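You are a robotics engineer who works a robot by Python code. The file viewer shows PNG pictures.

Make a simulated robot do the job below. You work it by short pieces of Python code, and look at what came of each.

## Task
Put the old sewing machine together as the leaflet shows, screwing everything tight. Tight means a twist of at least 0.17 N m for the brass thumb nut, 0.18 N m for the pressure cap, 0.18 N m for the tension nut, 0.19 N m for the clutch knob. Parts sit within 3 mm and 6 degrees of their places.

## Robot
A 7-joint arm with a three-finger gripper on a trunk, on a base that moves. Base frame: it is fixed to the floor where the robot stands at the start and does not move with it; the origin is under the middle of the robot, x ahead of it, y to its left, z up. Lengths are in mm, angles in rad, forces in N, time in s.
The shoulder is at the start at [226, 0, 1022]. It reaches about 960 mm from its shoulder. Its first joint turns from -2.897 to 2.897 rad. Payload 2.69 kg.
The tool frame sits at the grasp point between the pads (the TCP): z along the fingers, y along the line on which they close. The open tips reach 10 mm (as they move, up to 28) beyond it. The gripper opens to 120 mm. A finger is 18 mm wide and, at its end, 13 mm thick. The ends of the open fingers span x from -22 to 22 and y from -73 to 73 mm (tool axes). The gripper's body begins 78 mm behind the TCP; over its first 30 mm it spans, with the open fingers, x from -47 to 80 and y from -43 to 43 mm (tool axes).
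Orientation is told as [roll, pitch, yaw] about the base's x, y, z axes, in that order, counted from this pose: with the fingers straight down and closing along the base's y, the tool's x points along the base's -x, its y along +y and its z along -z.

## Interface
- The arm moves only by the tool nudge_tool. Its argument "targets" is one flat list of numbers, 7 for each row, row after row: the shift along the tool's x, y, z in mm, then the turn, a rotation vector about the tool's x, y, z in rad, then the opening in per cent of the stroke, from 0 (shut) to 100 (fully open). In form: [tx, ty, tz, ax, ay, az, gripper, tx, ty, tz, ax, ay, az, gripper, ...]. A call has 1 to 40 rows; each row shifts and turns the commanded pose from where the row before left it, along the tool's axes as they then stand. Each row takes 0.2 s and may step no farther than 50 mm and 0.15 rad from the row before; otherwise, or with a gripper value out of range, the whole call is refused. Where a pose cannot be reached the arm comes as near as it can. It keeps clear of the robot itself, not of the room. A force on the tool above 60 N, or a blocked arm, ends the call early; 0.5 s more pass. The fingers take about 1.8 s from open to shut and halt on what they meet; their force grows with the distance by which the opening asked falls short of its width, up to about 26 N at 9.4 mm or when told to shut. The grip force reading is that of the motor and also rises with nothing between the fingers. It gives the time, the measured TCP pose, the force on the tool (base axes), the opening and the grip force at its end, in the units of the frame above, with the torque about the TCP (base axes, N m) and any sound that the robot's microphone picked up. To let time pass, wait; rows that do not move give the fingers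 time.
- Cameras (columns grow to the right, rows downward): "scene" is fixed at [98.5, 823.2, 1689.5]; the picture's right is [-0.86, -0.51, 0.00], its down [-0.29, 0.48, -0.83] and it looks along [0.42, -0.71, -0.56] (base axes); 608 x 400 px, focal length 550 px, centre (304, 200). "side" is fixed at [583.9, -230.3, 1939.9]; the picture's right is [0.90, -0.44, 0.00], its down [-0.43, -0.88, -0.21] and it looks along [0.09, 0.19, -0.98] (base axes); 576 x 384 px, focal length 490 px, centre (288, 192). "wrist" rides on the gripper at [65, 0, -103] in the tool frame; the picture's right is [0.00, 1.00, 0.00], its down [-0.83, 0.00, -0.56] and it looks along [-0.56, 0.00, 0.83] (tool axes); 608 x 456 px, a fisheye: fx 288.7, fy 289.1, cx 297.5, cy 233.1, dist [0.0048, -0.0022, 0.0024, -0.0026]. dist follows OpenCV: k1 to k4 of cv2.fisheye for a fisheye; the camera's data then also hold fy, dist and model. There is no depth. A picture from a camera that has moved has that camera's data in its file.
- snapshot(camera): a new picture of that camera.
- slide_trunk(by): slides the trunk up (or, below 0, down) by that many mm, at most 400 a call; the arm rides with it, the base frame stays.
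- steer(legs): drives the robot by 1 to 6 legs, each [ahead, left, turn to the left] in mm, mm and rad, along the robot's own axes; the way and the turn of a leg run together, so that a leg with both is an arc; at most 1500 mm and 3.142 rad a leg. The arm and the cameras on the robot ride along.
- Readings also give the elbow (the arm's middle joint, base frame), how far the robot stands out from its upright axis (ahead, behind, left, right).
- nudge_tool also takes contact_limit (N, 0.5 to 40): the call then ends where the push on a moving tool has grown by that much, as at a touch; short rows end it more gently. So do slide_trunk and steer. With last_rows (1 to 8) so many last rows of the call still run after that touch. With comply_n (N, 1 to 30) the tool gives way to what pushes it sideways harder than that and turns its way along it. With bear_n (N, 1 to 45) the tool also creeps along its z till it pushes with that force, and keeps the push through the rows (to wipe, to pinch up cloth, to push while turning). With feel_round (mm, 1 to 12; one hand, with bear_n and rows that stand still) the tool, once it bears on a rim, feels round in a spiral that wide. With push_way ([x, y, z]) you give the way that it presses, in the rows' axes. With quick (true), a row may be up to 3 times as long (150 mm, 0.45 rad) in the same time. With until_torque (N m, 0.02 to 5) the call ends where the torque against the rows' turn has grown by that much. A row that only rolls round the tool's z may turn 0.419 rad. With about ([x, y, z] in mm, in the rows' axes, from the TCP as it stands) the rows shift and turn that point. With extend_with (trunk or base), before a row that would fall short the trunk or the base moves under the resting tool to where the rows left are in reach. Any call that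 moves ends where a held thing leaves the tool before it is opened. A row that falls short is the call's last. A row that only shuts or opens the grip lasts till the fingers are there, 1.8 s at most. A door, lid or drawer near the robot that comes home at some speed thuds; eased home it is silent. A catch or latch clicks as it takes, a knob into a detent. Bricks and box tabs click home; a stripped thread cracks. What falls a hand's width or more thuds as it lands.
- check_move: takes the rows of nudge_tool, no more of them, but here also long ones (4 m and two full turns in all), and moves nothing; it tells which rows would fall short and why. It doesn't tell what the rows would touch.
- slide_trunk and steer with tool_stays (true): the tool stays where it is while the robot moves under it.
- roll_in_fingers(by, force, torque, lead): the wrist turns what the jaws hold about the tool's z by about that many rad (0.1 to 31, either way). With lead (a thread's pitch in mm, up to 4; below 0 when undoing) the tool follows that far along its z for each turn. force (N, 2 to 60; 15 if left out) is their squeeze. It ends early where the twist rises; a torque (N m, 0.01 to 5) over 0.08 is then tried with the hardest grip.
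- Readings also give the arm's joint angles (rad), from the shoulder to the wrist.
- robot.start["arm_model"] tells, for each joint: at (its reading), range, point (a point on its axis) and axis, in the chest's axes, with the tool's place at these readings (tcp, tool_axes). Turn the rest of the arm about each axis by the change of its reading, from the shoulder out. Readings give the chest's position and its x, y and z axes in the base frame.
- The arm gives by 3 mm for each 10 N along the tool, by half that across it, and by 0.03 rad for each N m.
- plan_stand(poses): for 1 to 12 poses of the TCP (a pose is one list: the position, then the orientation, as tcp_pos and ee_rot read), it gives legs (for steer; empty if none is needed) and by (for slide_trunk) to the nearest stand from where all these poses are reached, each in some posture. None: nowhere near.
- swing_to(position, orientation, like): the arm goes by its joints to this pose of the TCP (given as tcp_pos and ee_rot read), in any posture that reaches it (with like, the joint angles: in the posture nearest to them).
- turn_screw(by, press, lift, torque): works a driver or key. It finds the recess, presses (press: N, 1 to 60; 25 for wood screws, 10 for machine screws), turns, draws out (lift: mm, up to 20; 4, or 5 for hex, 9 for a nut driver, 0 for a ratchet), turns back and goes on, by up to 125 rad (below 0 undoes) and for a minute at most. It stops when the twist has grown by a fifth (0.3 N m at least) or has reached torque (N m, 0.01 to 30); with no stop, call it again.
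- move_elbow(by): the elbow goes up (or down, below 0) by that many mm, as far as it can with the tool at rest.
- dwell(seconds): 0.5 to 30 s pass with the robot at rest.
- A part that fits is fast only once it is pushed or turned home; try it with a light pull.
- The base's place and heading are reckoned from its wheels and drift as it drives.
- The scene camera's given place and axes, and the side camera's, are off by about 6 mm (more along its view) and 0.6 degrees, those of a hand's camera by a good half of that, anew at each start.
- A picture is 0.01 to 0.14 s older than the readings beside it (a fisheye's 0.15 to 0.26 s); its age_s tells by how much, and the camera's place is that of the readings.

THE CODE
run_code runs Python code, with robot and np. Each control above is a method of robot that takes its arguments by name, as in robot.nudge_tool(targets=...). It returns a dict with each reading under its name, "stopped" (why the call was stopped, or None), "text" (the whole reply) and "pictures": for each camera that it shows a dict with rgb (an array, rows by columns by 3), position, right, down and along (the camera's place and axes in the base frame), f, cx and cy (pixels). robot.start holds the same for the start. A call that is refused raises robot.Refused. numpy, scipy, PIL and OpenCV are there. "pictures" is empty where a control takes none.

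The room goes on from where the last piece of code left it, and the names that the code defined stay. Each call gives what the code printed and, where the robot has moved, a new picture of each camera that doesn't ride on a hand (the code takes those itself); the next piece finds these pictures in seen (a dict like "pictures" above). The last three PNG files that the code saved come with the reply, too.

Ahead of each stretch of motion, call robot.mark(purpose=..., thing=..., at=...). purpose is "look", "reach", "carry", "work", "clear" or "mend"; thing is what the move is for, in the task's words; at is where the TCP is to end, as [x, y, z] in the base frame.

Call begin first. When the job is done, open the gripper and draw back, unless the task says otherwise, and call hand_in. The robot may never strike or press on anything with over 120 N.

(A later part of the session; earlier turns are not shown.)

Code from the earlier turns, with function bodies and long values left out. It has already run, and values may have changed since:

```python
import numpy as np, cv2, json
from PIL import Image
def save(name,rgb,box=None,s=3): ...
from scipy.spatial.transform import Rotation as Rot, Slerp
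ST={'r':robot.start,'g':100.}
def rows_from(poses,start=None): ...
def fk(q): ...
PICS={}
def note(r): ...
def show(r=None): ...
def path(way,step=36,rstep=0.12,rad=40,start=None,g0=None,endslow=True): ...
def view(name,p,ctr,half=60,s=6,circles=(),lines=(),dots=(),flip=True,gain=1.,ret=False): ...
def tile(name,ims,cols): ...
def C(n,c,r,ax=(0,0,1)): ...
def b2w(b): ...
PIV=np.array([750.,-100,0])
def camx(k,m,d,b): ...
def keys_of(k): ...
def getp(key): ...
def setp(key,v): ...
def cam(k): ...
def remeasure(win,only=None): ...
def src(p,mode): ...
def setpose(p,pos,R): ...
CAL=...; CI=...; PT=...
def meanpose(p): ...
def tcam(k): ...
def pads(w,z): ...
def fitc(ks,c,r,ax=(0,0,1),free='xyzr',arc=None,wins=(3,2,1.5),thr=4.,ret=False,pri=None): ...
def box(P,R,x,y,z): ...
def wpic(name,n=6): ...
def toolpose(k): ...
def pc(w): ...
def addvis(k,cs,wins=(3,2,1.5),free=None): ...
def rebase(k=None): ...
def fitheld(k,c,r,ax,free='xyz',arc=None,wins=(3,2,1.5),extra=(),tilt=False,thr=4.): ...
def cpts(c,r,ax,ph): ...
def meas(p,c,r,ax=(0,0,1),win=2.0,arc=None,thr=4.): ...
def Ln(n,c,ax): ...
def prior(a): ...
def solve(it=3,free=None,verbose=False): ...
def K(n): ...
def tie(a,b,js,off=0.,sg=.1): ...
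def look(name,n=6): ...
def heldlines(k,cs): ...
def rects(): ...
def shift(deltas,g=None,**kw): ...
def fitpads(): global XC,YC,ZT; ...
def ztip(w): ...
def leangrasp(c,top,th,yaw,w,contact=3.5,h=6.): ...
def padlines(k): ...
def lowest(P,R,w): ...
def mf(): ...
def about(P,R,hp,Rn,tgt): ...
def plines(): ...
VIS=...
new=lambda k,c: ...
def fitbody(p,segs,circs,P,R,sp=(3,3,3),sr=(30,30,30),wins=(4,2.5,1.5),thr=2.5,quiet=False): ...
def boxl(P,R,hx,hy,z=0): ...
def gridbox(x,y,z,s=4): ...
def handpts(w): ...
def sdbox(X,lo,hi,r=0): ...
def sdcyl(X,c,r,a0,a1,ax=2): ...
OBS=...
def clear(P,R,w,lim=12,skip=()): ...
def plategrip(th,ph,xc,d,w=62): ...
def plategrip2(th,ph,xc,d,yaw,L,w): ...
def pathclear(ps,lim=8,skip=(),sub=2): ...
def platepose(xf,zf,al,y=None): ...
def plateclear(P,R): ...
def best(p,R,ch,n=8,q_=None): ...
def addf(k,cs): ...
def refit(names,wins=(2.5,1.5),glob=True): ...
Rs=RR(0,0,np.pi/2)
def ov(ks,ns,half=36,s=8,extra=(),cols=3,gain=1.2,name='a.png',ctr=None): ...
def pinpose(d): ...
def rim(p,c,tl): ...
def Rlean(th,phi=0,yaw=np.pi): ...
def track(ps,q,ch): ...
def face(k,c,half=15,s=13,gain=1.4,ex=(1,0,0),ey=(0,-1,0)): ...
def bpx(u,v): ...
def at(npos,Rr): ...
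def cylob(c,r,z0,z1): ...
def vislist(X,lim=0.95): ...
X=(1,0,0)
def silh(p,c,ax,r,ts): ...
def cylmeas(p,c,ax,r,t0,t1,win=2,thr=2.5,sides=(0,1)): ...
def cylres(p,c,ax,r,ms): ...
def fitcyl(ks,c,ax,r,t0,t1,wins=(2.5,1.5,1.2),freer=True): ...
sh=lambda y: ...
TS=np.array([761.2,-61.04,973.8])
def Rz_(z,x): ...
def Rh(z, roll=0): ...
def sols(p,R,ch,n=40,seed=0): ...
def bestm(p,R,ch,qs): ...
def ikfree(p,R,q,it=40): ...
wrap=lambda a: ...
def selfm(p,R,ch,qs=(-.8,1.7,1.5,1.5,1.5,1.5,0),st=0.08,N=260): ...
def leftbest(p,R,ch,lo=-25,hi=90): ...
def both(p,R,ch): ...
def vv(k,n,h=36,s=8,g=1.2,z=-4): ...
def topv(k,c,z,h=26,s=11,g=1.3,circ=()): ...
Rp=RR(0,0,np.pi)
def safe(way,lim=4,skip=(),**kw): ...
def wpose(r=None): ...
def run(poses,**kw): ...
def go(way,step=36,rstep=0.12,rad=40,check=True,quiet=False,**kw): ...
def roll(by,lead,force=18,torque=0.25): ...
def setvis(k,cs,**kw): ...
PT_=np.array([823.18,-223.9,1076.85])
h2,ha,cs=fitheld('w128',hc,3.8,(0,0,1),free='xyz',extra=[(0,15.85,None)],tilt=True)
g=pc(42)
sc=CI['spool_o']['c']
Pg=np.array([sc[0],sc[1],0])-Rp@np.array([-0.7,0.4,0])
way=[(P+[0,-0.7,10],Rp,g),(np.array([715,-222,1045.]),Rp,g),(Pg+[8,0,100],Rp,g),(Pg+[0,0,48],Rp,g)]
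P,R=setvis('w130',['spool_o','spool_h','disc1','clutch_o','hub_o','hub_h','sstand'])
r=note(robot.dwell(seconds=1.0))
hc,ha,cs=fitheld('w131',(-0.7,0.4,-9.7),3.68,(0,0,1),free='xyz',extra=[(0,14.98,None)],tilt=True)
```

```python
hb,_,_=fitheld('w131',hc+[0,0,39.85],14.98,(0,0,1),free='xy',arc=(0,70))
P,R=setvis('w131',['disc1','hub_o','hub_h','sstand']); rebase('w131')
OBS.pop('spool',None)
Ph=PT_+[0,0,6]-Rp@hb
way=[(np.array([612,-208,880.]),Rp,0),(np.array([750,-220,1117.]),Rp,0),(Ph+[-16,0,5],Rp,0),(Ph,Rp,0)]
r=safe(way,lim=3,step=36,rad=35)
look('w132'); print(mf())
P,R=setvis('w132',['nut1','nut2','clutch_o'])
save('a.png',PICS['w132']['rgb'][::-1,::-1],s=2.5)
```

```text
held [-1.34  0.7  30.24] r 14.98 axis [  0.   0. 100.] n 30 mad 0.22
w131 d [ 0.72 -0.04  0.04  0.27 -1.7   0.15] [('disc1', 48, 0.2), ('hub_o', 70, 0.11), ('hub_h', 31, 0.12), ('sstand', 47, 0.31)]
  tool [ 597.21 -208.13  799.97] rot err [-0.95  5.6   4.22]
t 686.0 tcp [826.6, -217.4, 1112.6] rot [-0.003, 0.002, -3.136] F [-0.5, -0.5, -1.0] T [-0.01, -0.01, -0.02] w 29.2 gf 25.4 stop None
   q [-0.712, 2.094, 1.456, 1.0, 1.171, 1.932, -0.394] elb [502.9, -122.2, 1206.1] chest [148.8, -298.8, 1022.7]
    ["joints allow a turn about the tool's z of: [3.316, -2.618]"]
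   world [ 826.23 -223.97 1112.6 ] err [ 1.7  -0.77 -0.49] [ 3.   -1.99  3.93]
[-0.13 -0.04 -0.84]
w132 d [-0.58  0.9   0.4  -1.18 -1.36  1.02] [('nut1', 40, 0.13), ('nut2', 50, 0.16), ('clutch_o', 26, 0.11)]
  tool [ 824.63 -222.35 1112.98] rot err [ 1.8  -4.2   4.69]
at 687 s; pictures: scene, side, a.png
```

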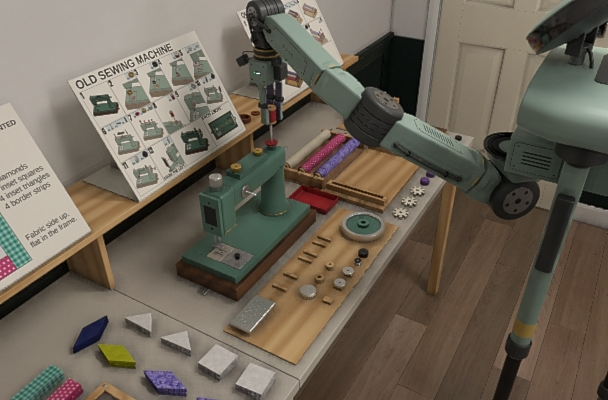

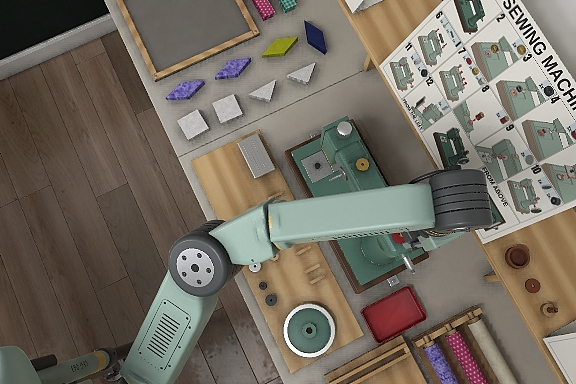

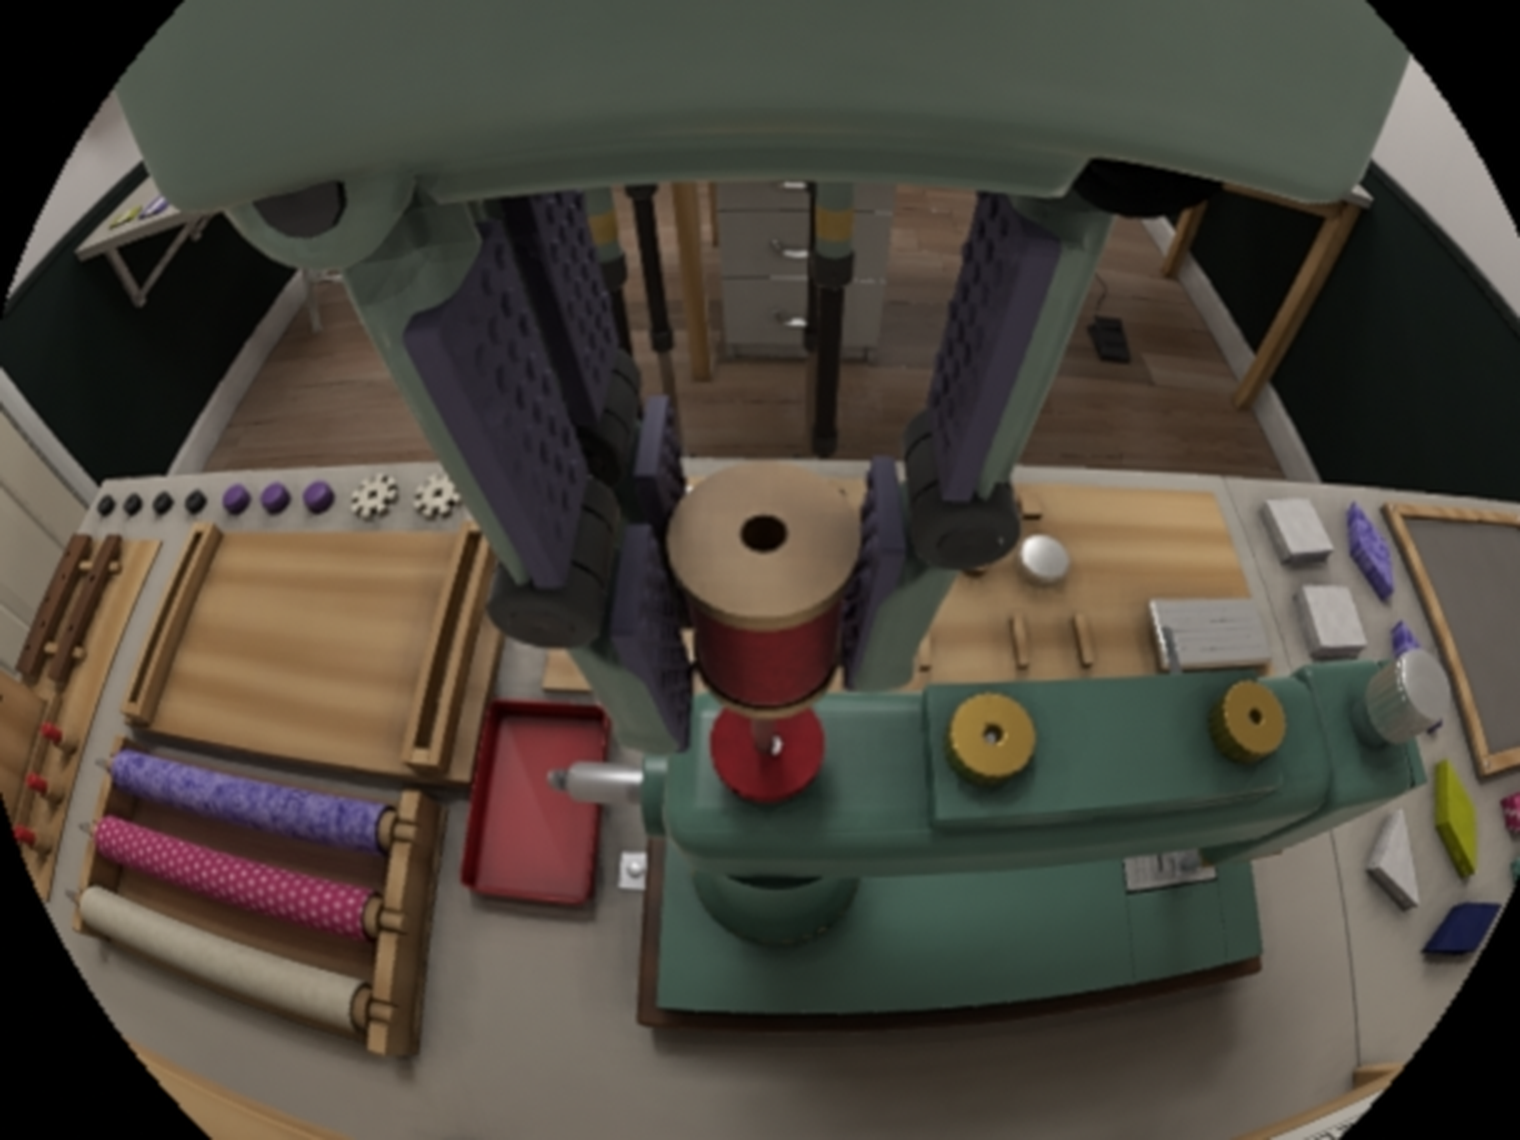

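```python
P9,R9=setvis('w129',['nut1','nut2','clutch_o','tspr'])
cf,rf=fitc('w129',(823,-223.3,1023.3),15.85,free='xyz')
C('felt2',cf,15.85)
P,R=setvis('w132',['nut1','nut2','clutch_o',('felt2',(0,105))])
h2,ha,cs=fitheld('w132',hc,3.68,(0,0,1),free='xyz',extra=[(0,14.98,None)])
hb2,_,_=fitheld('w132',hb,14.98,(0,0,1),free='xy',arc=(0,70))
print('spool bottom',P+R@hb2,'top',P+R@h2,PT_)
print([ (i,np.round(r_,2)) for i,r_ in enumerate([cylres(cam('w132'),PT_,(0,0,1),2.9,[m]) for m in cylmeas(cam('w132'),PT_,(0,0,1),2.9,-50,-36)])])
view('a.png',cam('w132'),PT_-[0,0,35],50,10,circles=[(cf,15.85),(P+R@hb2,15),(PT_-[0,0,54],3),(PT_-[0,0,35],3)],gain=1.3)
```

```text
w129 d [ 1.22  0.22 -0.59 -0.63  0.23  0.03] [('nut1', 44, 0.13), ('nut2', 65, 0.19), ('clutch_o', 20, 0.08), ('tspr', 13, 0.19)]
  tool [ 824.02 -222.7  1044.94] rot err [-0.3  -2.24 -0.63]
  circle [ 823.17 -223.46 1023.9 ] r 15.85 n 84 mad 0.13
w132 d [-0.67  0.97  0.43 -1.76 -1.2   0.23] [('nut1', 40, 0.12), ('nut2', 50, 0.16), ('clutch_o', 26, 0.12), ('felt2', 35, 0.14)]
  tool [ 824.52 -222.29 1113.02] rot err [ 1.22 -4.04  3.9 ]
  held [-1.45  0.38 -9.56] r 3.68 axis [  0.   0. 100.] n 108 mad 0.23
  held [-2.8   0.42 30.24] r 14.98 axis [  0.   0. 100.] n 31 mad 0.20
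spool bottom [ 821.83 -222.68 1082.77] top [ 823.03 -222.68 1122.57] [ 823.18 -223.9  1076.85]
[(0, array([ 1.78,  1.48, -0.23,  0.32])), (1, array([-0.65, -0.81, -1.11, -0.99]))]
at 687 s; pictures: a.png
```

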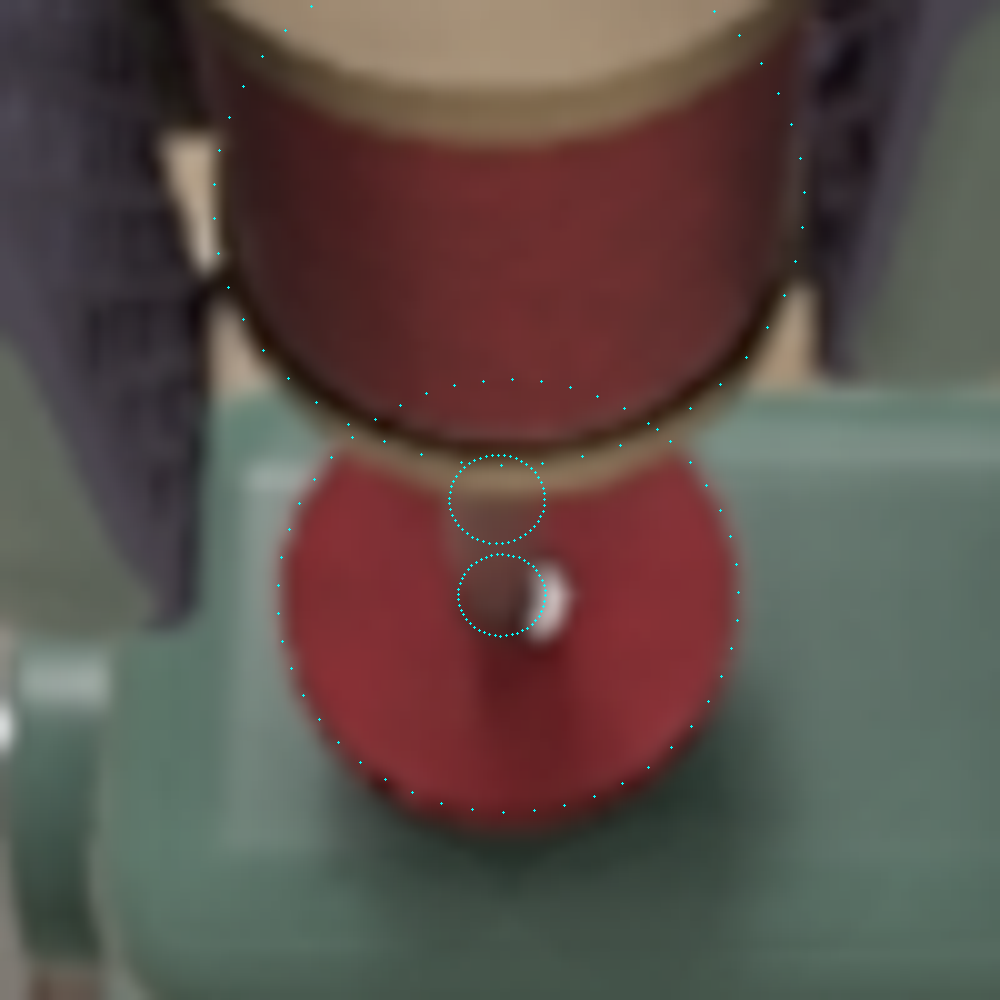

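```python
hb=np.array([-1.35,0.5,30.24])
rebase('w132'); d=np.array([823.15,-224.0,0])-(P+R@hb); print(d)
P0=P+[d[0],d[1],0]
r=run([(P0+[0,0,-z],Rp,0) for z in (2.5,4.5,6,7.5,9.5,13,18)],contact_limit=3); show(r)
look('w133'); print(mf())
P,R=setvis('w133',['nut1','nut2','clutch_o',('felt2',(0,90))])
h2,ha,cs=fitheld('w133',hc,3.68,(0,0,1),free='xyz',extra=[(0,14.98,None)])
print('spool bottom',P+R@hb,'top',P+R@h2,PT_)
```

```text
[   -0.14    -1.25 -1082.78]
t 688.4 tcp [823.8, -218.3, 1094.9] rot [0.002, -0.004, 3.139] F [-1.2, -0.9, 0.4] T [0.01, -0.01, 0.0] w 29.2 gf 26.2 stop None
   q [-0.733, 2.072, 1.454, 1.052, 1.168, 1.906, -0.412] elb [504.8, -112.3, 1198.1] chest [148.8, -298.8, 1022.7]
    ["joints allow a turn about the tool's z of: [3.316, -2.618]"]
[ 0.21  0.09 -0.26]
w133 d [ 0.62  0.1   0.92 -2.91  0.49 -1.84] [('nut1', 40, 0.09), ('nut2', 53, 0.26), ('clutch_o', 26, 0.1), ('felt2', 36, 0.48)]
  tool [ 823.81 -224.42 1095.58] rot err [-5.01  4.54 -6.4 ]
  held [-1.56  0.39 -9.31] r 3.68 axis [  0.   0. 100.] n 110 mad 0.22
spool bottom [ 822.31 -225.06 1065.35] top [ 822.28 -224.75 1104.9 ] [ 823.18 -223.9  1076.85]
at 689 s; pictures: scene, side
```

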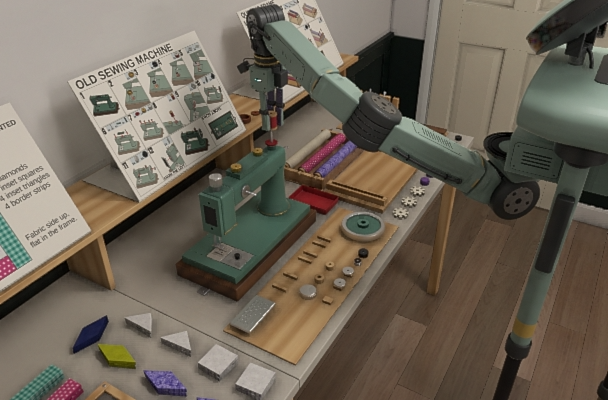

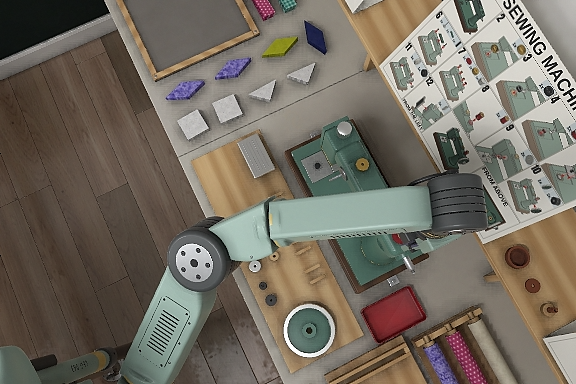

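```python
P0=ST['cmd'][0]+[0.2,0.5,0]
r=run([(P0+[0,0,-z],Rp,0) for z in (6,14,22,30,36,39,40.5,42,43.5,45)],contact_limit=4); show(r)
look('w134'); print(mf())
P,R=setvis('w134',['nut1','nut2','clutch_o'])
h2,ha,cs=fitheld('w134',hc,3.68,(0,0,1),free='xyz',extra=[(0,14.98,None)])
print('spool bottom',P+R@hb,'top',P+R@h2,PT_)
save('a.png',PICS['w134']['rgb'][::-1,::-1],s=2.5)
```

```text
t 691.8 tcp [824.1, -218.5, 1055.2] rot [0.002, -0.005, 3.139] F [0.1, 0.8, 0.0] T [-0.05, 0.01, 0.02] w 29.2 gf 26.0 stop stopped in row 9: the force on the tool changed by as much as was asked; the commanded pose now lies on the row's line, as far along as the tool got
   q [-0.78, 2.023, 1.466, 1.162, 1.182, 1.838, -0.452] elb [501.2, -97.6, 1185.3] chest [148.7, -298.8, 1022.7]
    ["joints allow a turn about the tool's z of: [3.491, -2.618]", "stopped in row 9: the force on the tool changed by as much as was asked; the commanded pose now lies on the row's line, as far along as the tool got"]
[ 0.35 -0.03  0.14]
w134 d [ 0.77  0.82  0.33 -0.88 -0.91  0.74] [('nut1', 44, 0.12), ('nut2', 63, 0.15), ('clutch_o', 28, 0.11)]
  tool [ 824.36 -223.66 1055.26] rot err [-1.46 -1.13  0.59]
  held [-1.52  0.4  -9.34] r 3.68 axis [  0.   0. 100.] n 107 mad 0.21
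spool bottom [ 822.89 -224.26 1025.03] top [ 822.88 -224.02 1064.61] [ 823.18 -223.9  1076.85]
at 692 s; pictures: scene, side, a.png
```

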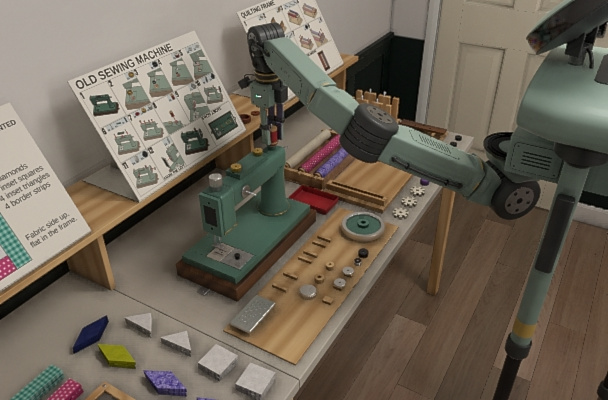

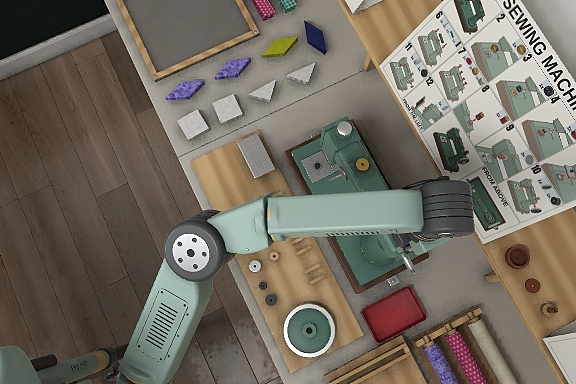

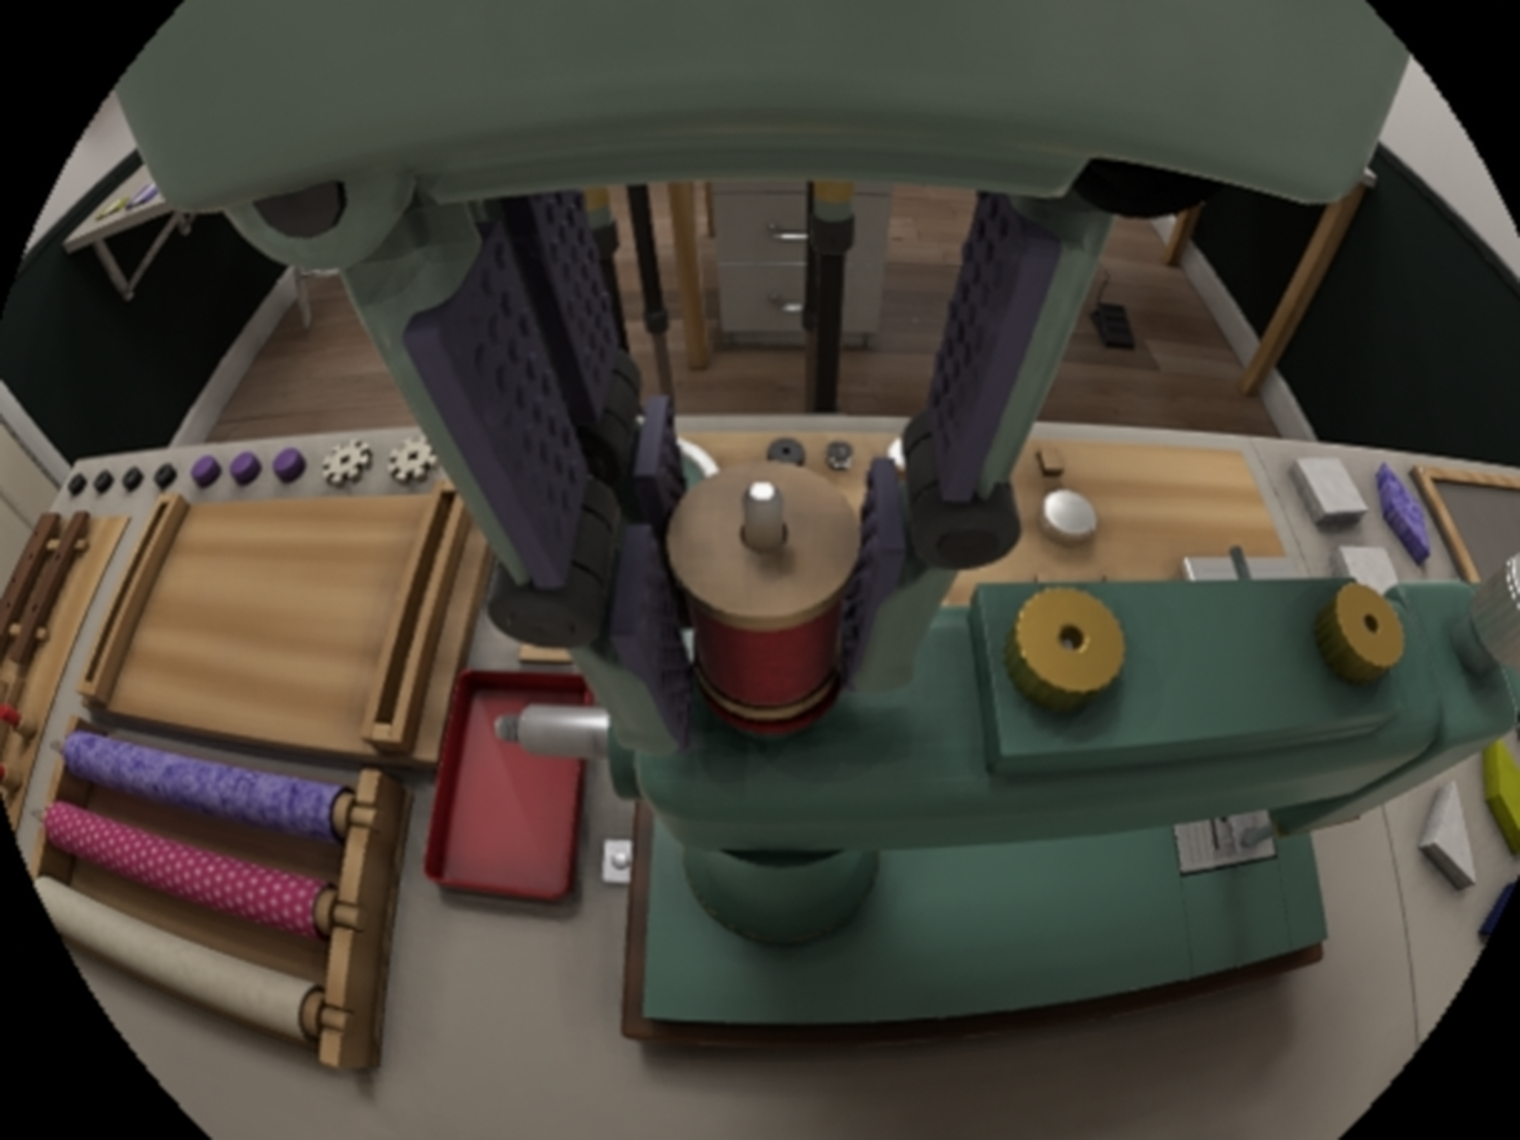

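```python
print(ZT,ztip(28))
rebase('w134'); P,R=ST['cmd']
OBS['spool2']=cylob((823.1,-223.9),15,1023,1064)
g=pc(42)
robot.mark(purpose='clear',thing='spool',at=(P+[-60,0,6]).tolist())
r=shift([(0,0,0,g)])
look('w135')
d1=CI['disc1']['c']
Pg=np.array([d1[0],d1[1],0])-Rs@np.array([-0.7,0.4,0]); Pg[2]=800.2
robot.mark(purpose='reach',thing='tension disc',at=Pg.tolist())
way=[(P+[-22,0,3],Rp,g),(np.array([755,-222,1052.]),Rp,g),(Pg+[14,-8,60],Rs,pc(39)),(Pg+[0,0,19],Rs,pc(39))]
r=safe(way,lim=3,step=38,rad=25)
look('w136'); P,R=setvis('w136',['disc1','disc2','tspr','sstand'])
tile('a.png',[np.array(Image.fromarray(np.uint8(PICS[k]['rgb'][::-1,::-1])).resize((912,684),Image.LANCZOS)) for k in ('w135','w136')],2)
```

```text
26.511097166900537 26.176728626895493
t 692.8 tcp [825.9, -217.3, 1055.2] rot [0.002, -0.005, 3.139] F [-0.1, 0.9, -0.3] T [0.01, 0.03, -0.01] w 42.4 gf 0.1 stop None
   q [-0.777, 2.021, 1.466, 1.157, 1.183, 1.838, -0.45] elb [501.2, -97.6, 1185.3] chest [148.7, -298.8, 1022.7]
    ['mean force: [0.13, 0.15, -0.47]', "joints allow a turn about the tool's z of: [3.491, -2.618]"]
t 697.3 tcp [542.3, -77.2, 818.2] rot [-0.007, -0.003, 1.571] F [-0.3, -0.8, -0.4] T [0.04, -0.01, 0.01] w 40.0 gf 0.1 stop None
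   q [-1.77, 1.553, 1.471, 2.267, 1.524, 1.656, 1.075] elb [208.4, 58.7, 1016.7] chest [148.8, -298.8, 1022.2]
    ["joints allow a turn about the tool's z of: [1.92, -4.014]"]
   world [542.16 -83.3  818.2 ] err [-1.52  0.81 -1.  ] [ 2.99 -7.   -1.47]
w136 d [ 1.24 -0.03  0.31 -2.91 -0.98  2.34] [('disc1', 74, 0.32), ('disc2', 86, 0.23), ('tspr', 18, 0.51), ('sstand', 47, 0.16)]
  tool [543.88 -83.56 818.42] rot err [-0.25 -5.87  1.72]
at 698 s; pictures: scene, side, a.png
```

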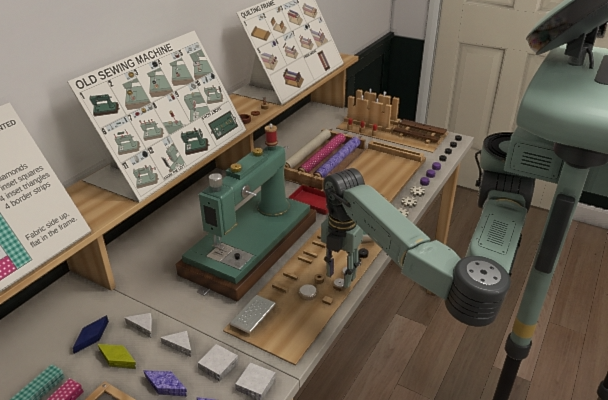

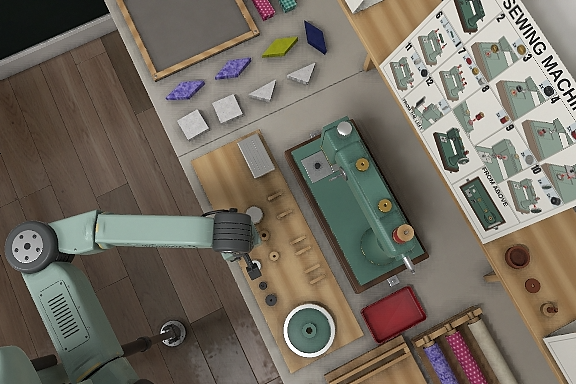

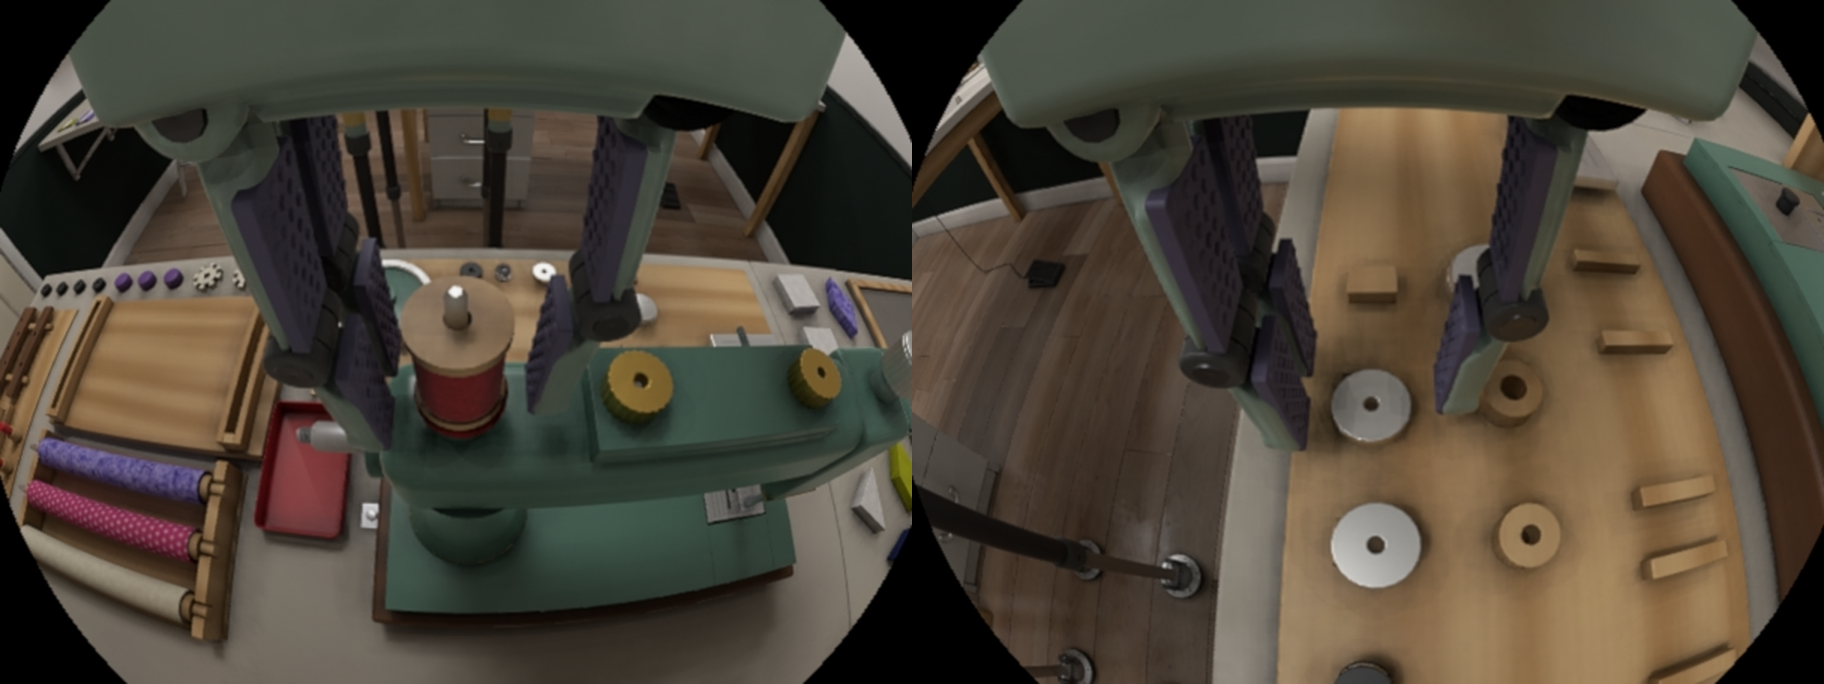

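```python
P,R=setvis('w136',['disc1','disc2',('tspr',(0,50)),('sstand',(0,120))])
c,rr=fitc('w136',d1,13.88,free='xyr'); ch_,rh=fitc('w136',d1,2.9,free='xyr')
rebase('w136')
Pg=np.array([c[0],c[1],0])-Rs@np.array([-0.7,0.4,0]); Pg[2]=800.3
r=go([(Pg,Rs,pc(37))],step=8,contact_limit=3)
look('w137'); P,R=setvis('w137',['disc1','disc2'])
print('disc in tool',R.T@(CI['disc1']['c']-P))
```

```text
w136 d [ 1.2  -0.12  0.52 -2.73 -1.42  3.12] [('disc1', 73, 0.39), ('disc2', 86, 0.28), ('tspr', 15, 0.35), ('sstand', 31, 0.11)]
  tool [543.83 -83.63 818.64] rot err [-0.07 -6.3   2.5 ]
  circle [543.18 -83.39 778.65] r 14.10 n 75 mad 0.11
  circle [543.16 -83.34 778.65] r 2.64 n 14 mad 0.08
t 699.2 tcp [543.3, -78.6, 800.7] rot [0.008, -0.004, 1.572] F [1.4, 0.7, 0.2] T [-0.01, 0.01, -0.02] w 37.1 gf 0.1 stop None
   q [-1.765, 1.538, 1.517, 2.269, 1.56, 1.641, 1.068] elb [211.7, 62.2, 1010.9] chest [148.7, -298.8, 1022.2]
    ["joints allow a turn about the tool's z of: [1.92, -4.014]"]
   world [543.16 -84.7  800.7 ] err [-0.42 -0.61  0.4 ] [ 4.    8.   -0.44]
w137 d [ 0.37 -0.08 -0.68 -1.02 -0.2   1.72] [('disc1', 82, 0.25), ('disc2', 90, 0.16)]
  tool [543.16 -84.9  800.24] rot err [2.87 7.64 1.23]
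disc in tool [-1.43 -0.29 21.59]
at 700 s; pictures: scene, side
```

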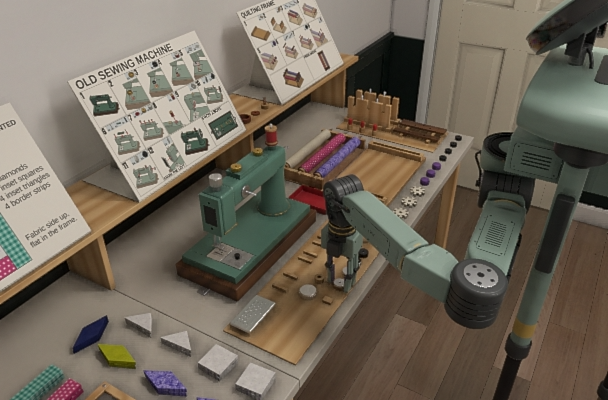

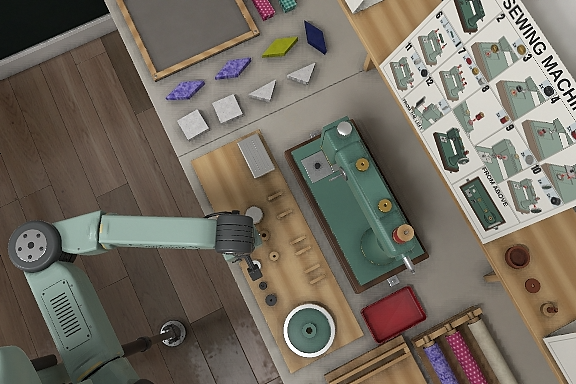

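```python
rebase('w137')
r=shift([(0.6,1.0,0,pc(33)),(0,0,0,0),(0,0,0,0),(0,0,0,0)])
robot.mark(purpose='carry',thing='tension disc',at=[766,-61,973.8])
r=shift([(0,0,1.5),(0,0,2.5)])
r=note(robot.dwell(seconds=1.0)); show(r)
look('w138')
hc,ha,cs=fitheld('w138',(-0.6,0.3,21.6),2.66,(0,0,1),free='xyz',extra=[(0,14.05,None)],tilt=True)
view('a.png',tcam('w138'),hc,50,10,circles=cs+[(hc+[0,0,4],14,(0,0,1))],gain=1.2)
```

```text
t 701.0 tcp [541.9, -77.6, 801.5] rot [0.008, -0.004, 1.572] F [0.1, 0.2, -0.3] T [-0.01, -0.01, -0.02] w 26.6 gf 25.8 stop None
   q [-1.766, 1.539, 1.515, 2.267, 1.56, 1.641, 1.072] elb [211.7, 62.2, 1010.9] chest [148.8, -298.8, 1022.2]
    ['mean force: [0.03, -0.07, -0.03]', "joints allow a turn about the tool's z of: [1.92, -4.014]"]
t 701.7 tcp [543.1, -77.1, 804.0] rot [0.008, -0.004, 1.572] F [-0.2, 0.9, -0.2] T [-0.04, 0.01, 0.0] w 26.6 gf 25.7 stop None
   q [-1.765, 1.545, 1.506, 2.265, 1.55, 1.646, 1.072] elb [213.8, 63.7, 1013.2] chest [148.7, -298.8, 1022.2]
    ["joints allow a turn about the tool's z of: [1.92, -4.014]"]
t 702.7 tcp [543.2, -77.0, 803.9] rot [0.008, -0.004, 1.572] F [0.3, 0.5, -0.5] T [-0.03, 0.01, -0.02] w 26.6 gf 25.5 stop None
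   q [-1.765, 1.545, 1.506, 2.265, 1.55, 1.646, 1.072] elb [213.8, 63.7, 1013.2] chest [148.8, -298.8, 1022.2]
    ['mean force: [0.05, -0.04, -0.04]']
  held [-0.67  0.92 22.75] r 2.66 axis [-1.72 -1.59 99.97] n 89 mad 0.15
at 703 s; pictures: scene, side, a.png
```

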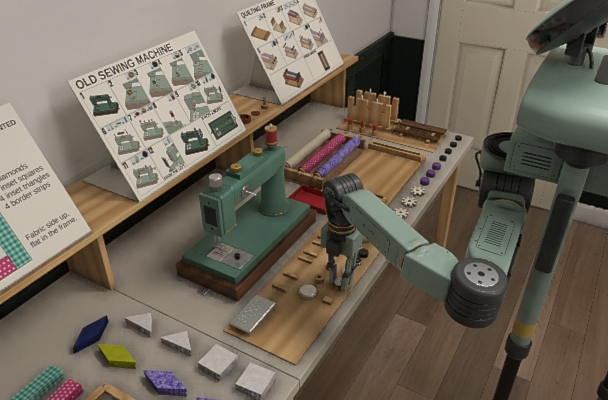

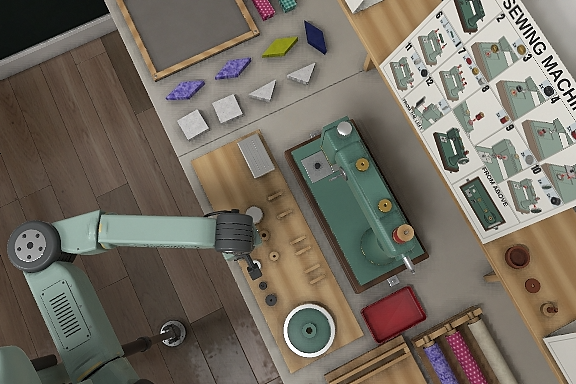

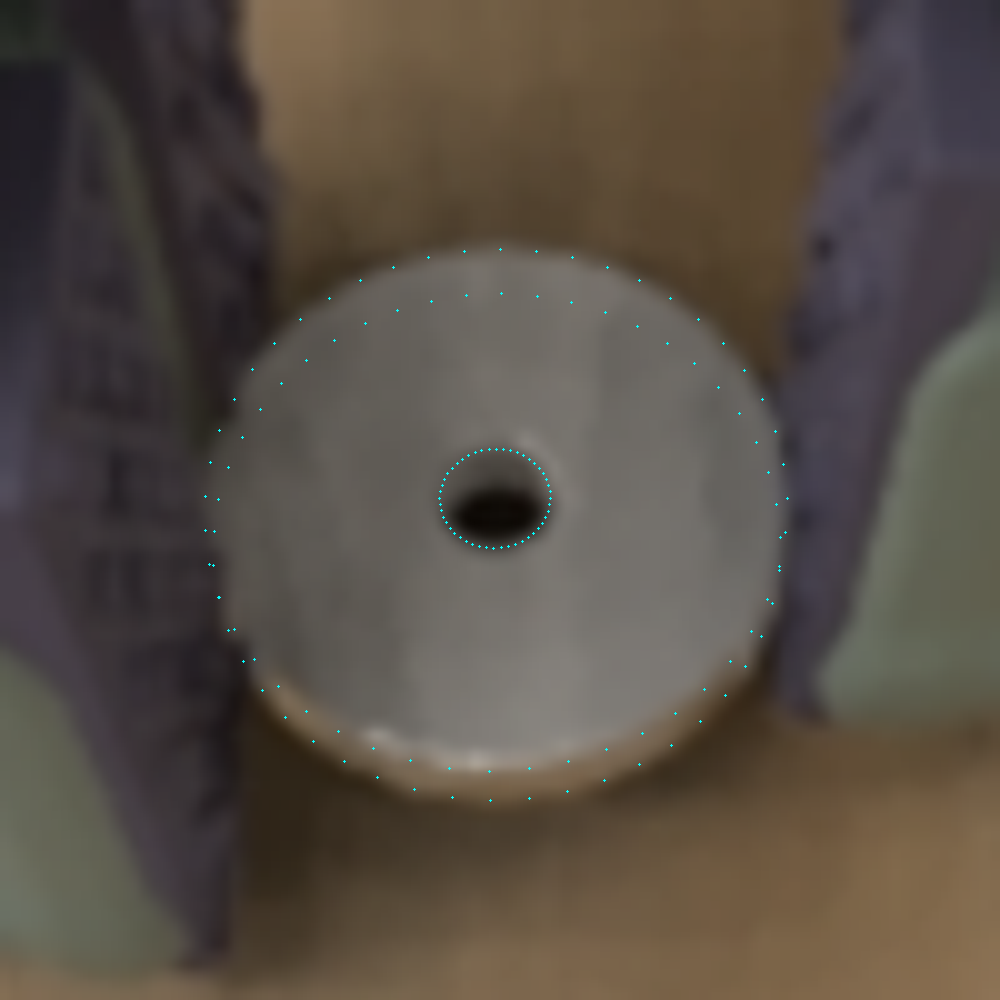

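```python
P,R=setvis('w138',['disc2',('tspr',(0,50))]); rebase('w138')
OBS.pop('disc1',None)
hb=hc+[0,0,4]
Rt=Rh((1,0,0),np.pi/2); print(Rt)
Ph=TS+[-9,0,0]-Rt@hb
def slerpR(A,B,t): return A@Rot.from_rotvec(t*Rot.from_matrix(A.T@B).as_rotvec()).as_matrix()
way=[(P+[3,1,25],Rs,0),(np.array([655,-68,905.]),slerpR(Rs,Rt,.55),0),(Ph+[-12,0,-2],Rt,0),(Ph,Rt,0)]
ps=path(way,36,.12,30); print(len(ps),pathclear(ps,6))
print(robot.check_move(targets=rows_from(ps))['text'])
def trk(ps):
    r=ST['r']; ch=np.array(r['chest position']); Rb,tb=b2w(CAL['b'][ST['stand']])
    T=track([(Rb.T@(p-tb-PIV)+PIV,Rb.T@R,g) for p,R,g in ps],np.array(r['joint angles']),ch)
    for e,m,q in T: print('%.3f %.2f'%(e,m),q,fk(q)[2][3]+ch)
trk(ps)
```

```text
w138 d [ 0.46 -0.61  0.42 -0.49 -0.38 -2.89] [('disc2', 90, 0.17), ('tspr', 10, 0.87)]
  tool [543.67 -83.55 804.53] rot err [ 0.33  0.1  -4.7 ]
[[ 0.  0.  1.]
 [-1. -0.  0.]
 [ 0. -1.  0.]]
16 []
every row is in reach
0.000 0.31 [-1.76  1.56  1.46  2.25  1.51  1.66  1.08] [ 214.2    61.25 1023.45]
0.000 0.30 [-1.79  1.55  1.41  2.27  1.53  1.62  1.09] [ 204.69   60.21 1020.7 ]
0.000 0.27 [-1.82  1.52  1.38  2.29  1.58  1.56  1.1 ] [ 193.54   58.5  1011.51]
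0.000 0.25 [-1.85  1.49  1.35  2.32  1.63  1.5   1.11] [ 183.34   56.25 1000.17]
0.000 0.23 [-1.87  1.45  1.33  2.34  1.69  1.43  1.12] [174.33  53.38 986.77]
0.000 0.21 [-1.9   1.4   1.32  2.36  1.75  1.36  1.13] [166.74  49.8  971.41]
0.000 0.19 [-1.92  1.36  1.31  2.37  1.82  1.29  1.14] [160.81  45.39 954.21]
0.000 0.18 [-1.93  1.3   1.32  2.38  1.89  1.21  1.15] [156.73  40.03 935.29]
0.000 0.17 [-1.95  1.24  1.32  2.4   1.96  1.13  1.17] [152.98  33.02 914.73]
0.000 0.16 [-1.97  1.18  1.34  2.41  2.04  1.05  1.19] [149.37  23.97 892.72]
0.000 0.15 [-1.99  1.11  1.35  2.41  2.11  0.97  1.21] [148.12  13.39 869.76]
0.000 0.15 [-2.    1.04  1.37  2.41  2.18  0.88  1.23] [149.68   1.42 846.47]
0.000 0.16 [-2.    0.97  1.39  2.4   2.25  0.79  1.26] [154.06 -11.68 823.66]
0.000 0.18 [-2.    0.9   1.41  2.38  2.31  0.69  1.3 ] [161.08 -25.36 802.27]
0.000 0.20 [-1.99  0.85  1.42  2.36  2.35  0.61  1.32] [169.   -35.37 787.53]
0.000 0.23 [-1.94  0.85  1.39  2.34  2.37  0.61  1.31] [181.23 -31.55 788.01]
at 703 s; pictures: scene, side
```

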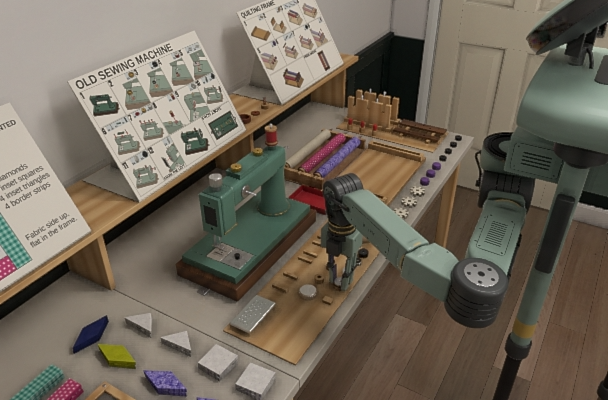

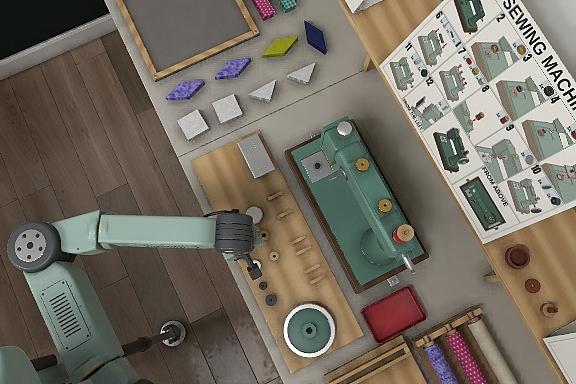

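```python
r=safe(way,lim=4,step=36,rad=30)
look('w139'); print(mf())
save('a.png',PICS['w139']['rgb'][::-1,::-1],s=2.5)
```

```text
t 706.8 tcp [725.5, -57.6, 975.8] rot [-1.574, 0.0, 1.576] F [-0.4, -0.7, -1.2] T [-0.01, 0.01, 0.02] w 26.6 gf 25.8 stop None
   q [-1.937, 0.845, 1.398, 2.346, 2.395, 0.614, 1.286] elb [183.4, -33.2, 786.2] chest [148.8, -298.8, 1022.2]
    ["joints allow a turn about the tool's z of: [2.443, -4.887]"]
   world [725.39 -64.   975.8 ] err [-0.06 -2.29  1.08] [ 0.01 -3.2   3.54]
[ 0.07 -0.49 -0.24]
at 707 s; pictures: scene, side, a.png
```

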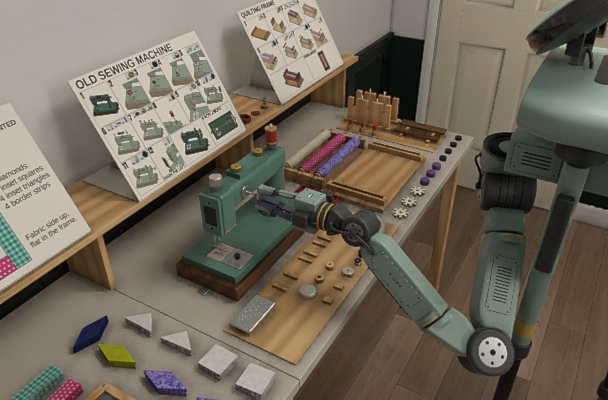

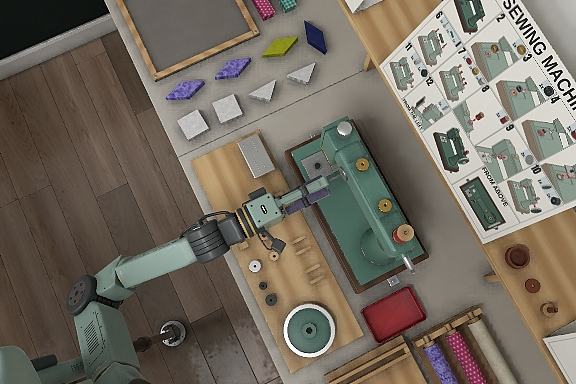

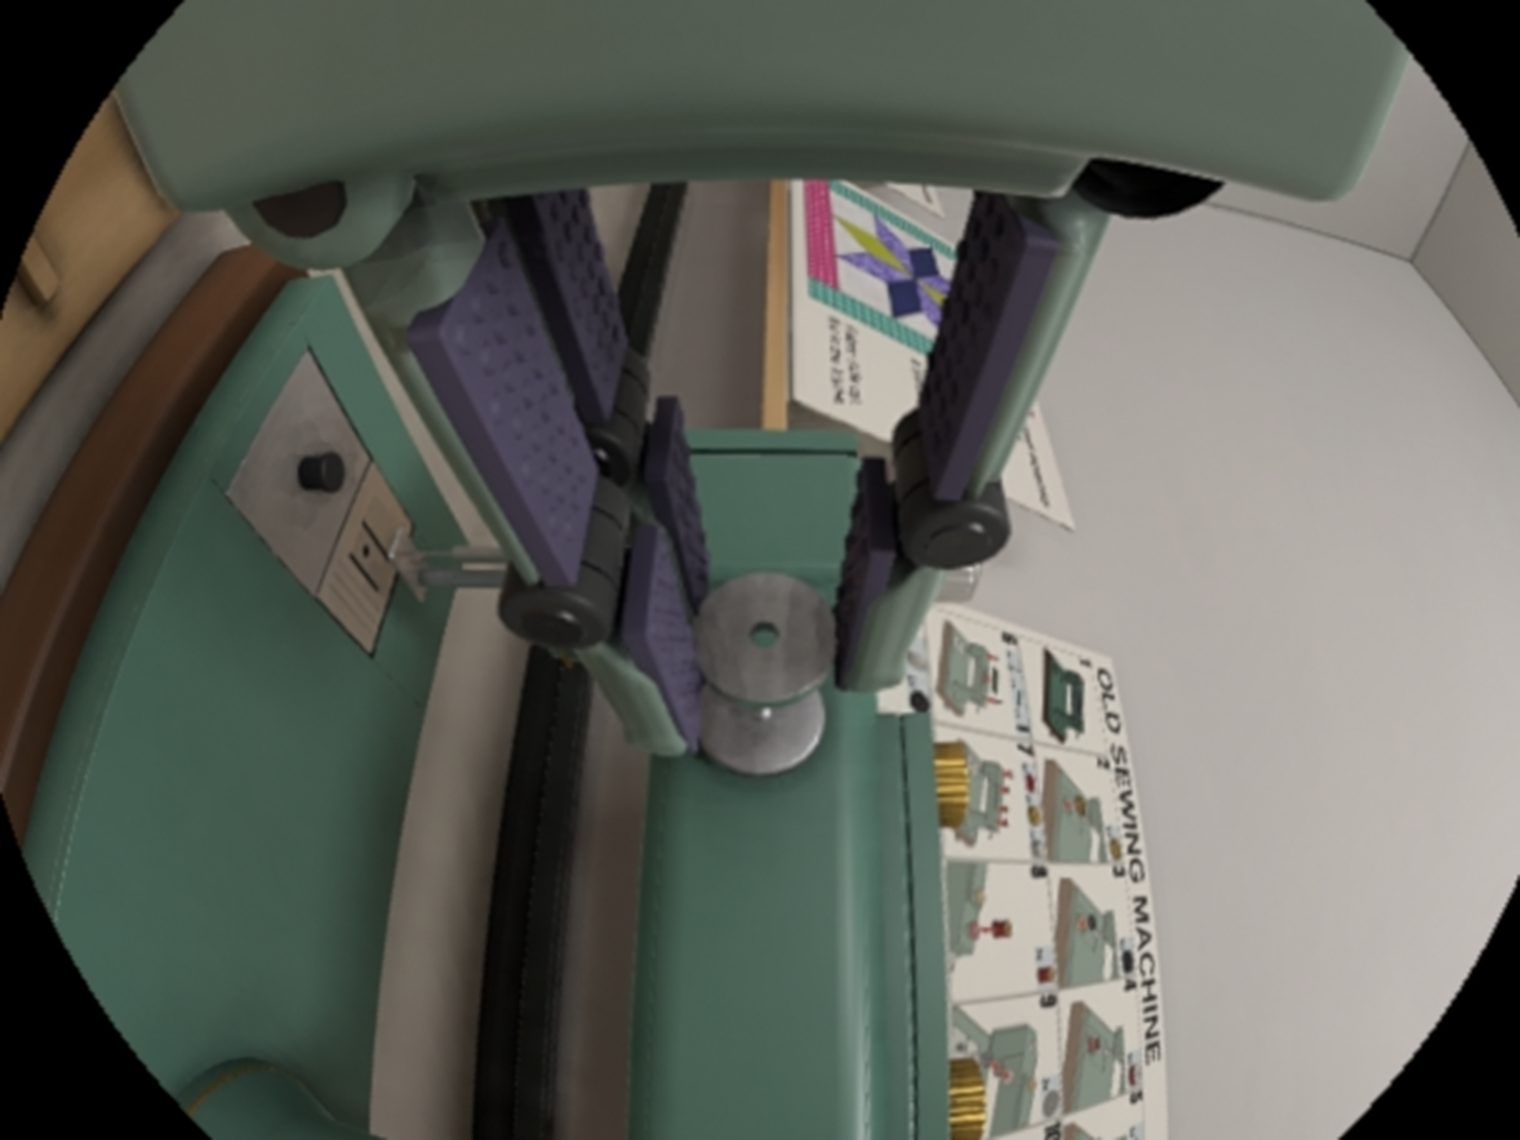

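```python
print({n:(CI[n]['c'],CI[n]['ax']) for n in CI if isinstance(CI[n]['ax'],int)})
print([v for v in VIS if isinstance(CI[v[1]]['ax'],int)][:12])
td,tdr=fitc(['w67','w68'],(791.7,TS[1],TS[2]),15.9,X,free='xr',arc=(180,100),wins=(1.5,1.2))
td2,tdr2=fitc(['w67','w68','w89','w119'],td,tdr,X,free='xyzr',arc=(180,100),wins=(1.2,1.2))
C('tbase',td,tdr,X)
p=cam('w139')
tile('a.png',[view('x',cam(k),td,42,7,circles=[(td,tdr,X)],ret=True,gain=1.3) for k in ['w67','w89','w139']]+[view('x',p,CI['knob2']['c'],42,7,circles=[(CI['knob2']['c'],CI['knob2']['r'])],lines=[[PT['recfr'],PT['recbr'],PT['recbl'],PT['recfl'],PT['recfr']]],ret=True,gain=1.3)]+[view('x',p,CI[n]['c'],42,7,circles=[(CI[n]['c'],CI[n]['r'])],ret=True,gain=1.3) for n in ('nut1','nut2')],3)
```

```text
{'Lback': (array([905.43,   0.  , 820.71]), 1), 'Lleft': (array([  0.  ,  68.82, 820.65]), 0), 'Lrecb': (array([853.61,   0.  , 820.7 ]), 1), 'Lrecb2': (array([853.61,   0.  , 817.23]), 1), 'Lrecr': (array([  0.  , -23.41, 820.78]), 0), 'Lrecf': (array([751.36,   0.  , 820.67]), 1), 'Lrecl': (array([  0.  ,  40.96, 820.78]), 0), 'Sf': (array([636.19,   0.  , 778.9 ]), 1), 'Sb': (array([692.2 ,   0.  , 778.88]), 1), 'Sl': (array([   0.  , -180.35,  778.91]), 0), 'Sr': (array([   0.  , -242.11,  778.89]), 0), 'Nf': (array([643.04,   0.  , 778.86]), 1), 'Nb': (array([685.29,   0.  , 778.9 ]), 1), 'Nl': (array([   0.  , -105.32,  778.77]), 0), 'Nr': (array([   0.  , -167.13,  778.88]), 0), 'Sb2': (array([837.68,   8.25, 804.45]), 1), 'Dl': (array([   0.  ,  -84.17, 1010.83]), 0), 'Dr': (array([   0.  , -147.66, 1010.83]), 0), 'Df': (array([ 810.29,    0.  , 1010.84]), 1), 'Db': (array([ 836.  ,    0.  , 1010.83]), 1)}
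[('w4', 'Lback', [(25, 65), (-70, -5)]), ('w4', 'Lleft', (760, 890)), ('w4', 'Lrecb', (-19, 38)), ('w4', 'Lrecb2', (-19, 38)), ('w4', 'Lrecr', (757, 845)), ('w4', 'Lrecf', (-20, -10)), ('w5', 'Lback', [(30, 65), (-100, -5)]), ('w5', 'Lleft', (790, 895)), ('w5', 'Lrecb', [(26, 39), (-19, -4)]), ('w5', 'Lrecb2', [(26, 39), (-19, -4)]), ('w5', 'Lrecr', (757, 845)), ('w10', 'Lback', [(12, 66), (-48, -12)])]
  circle [791.88 -61.04 973.8 ] r 15.52 n 65 mad 0.18
  circle [791.34 -60.28 974.46] r 15.32 n 113 mad 0.18
at 707 s; pictures: a.png
```

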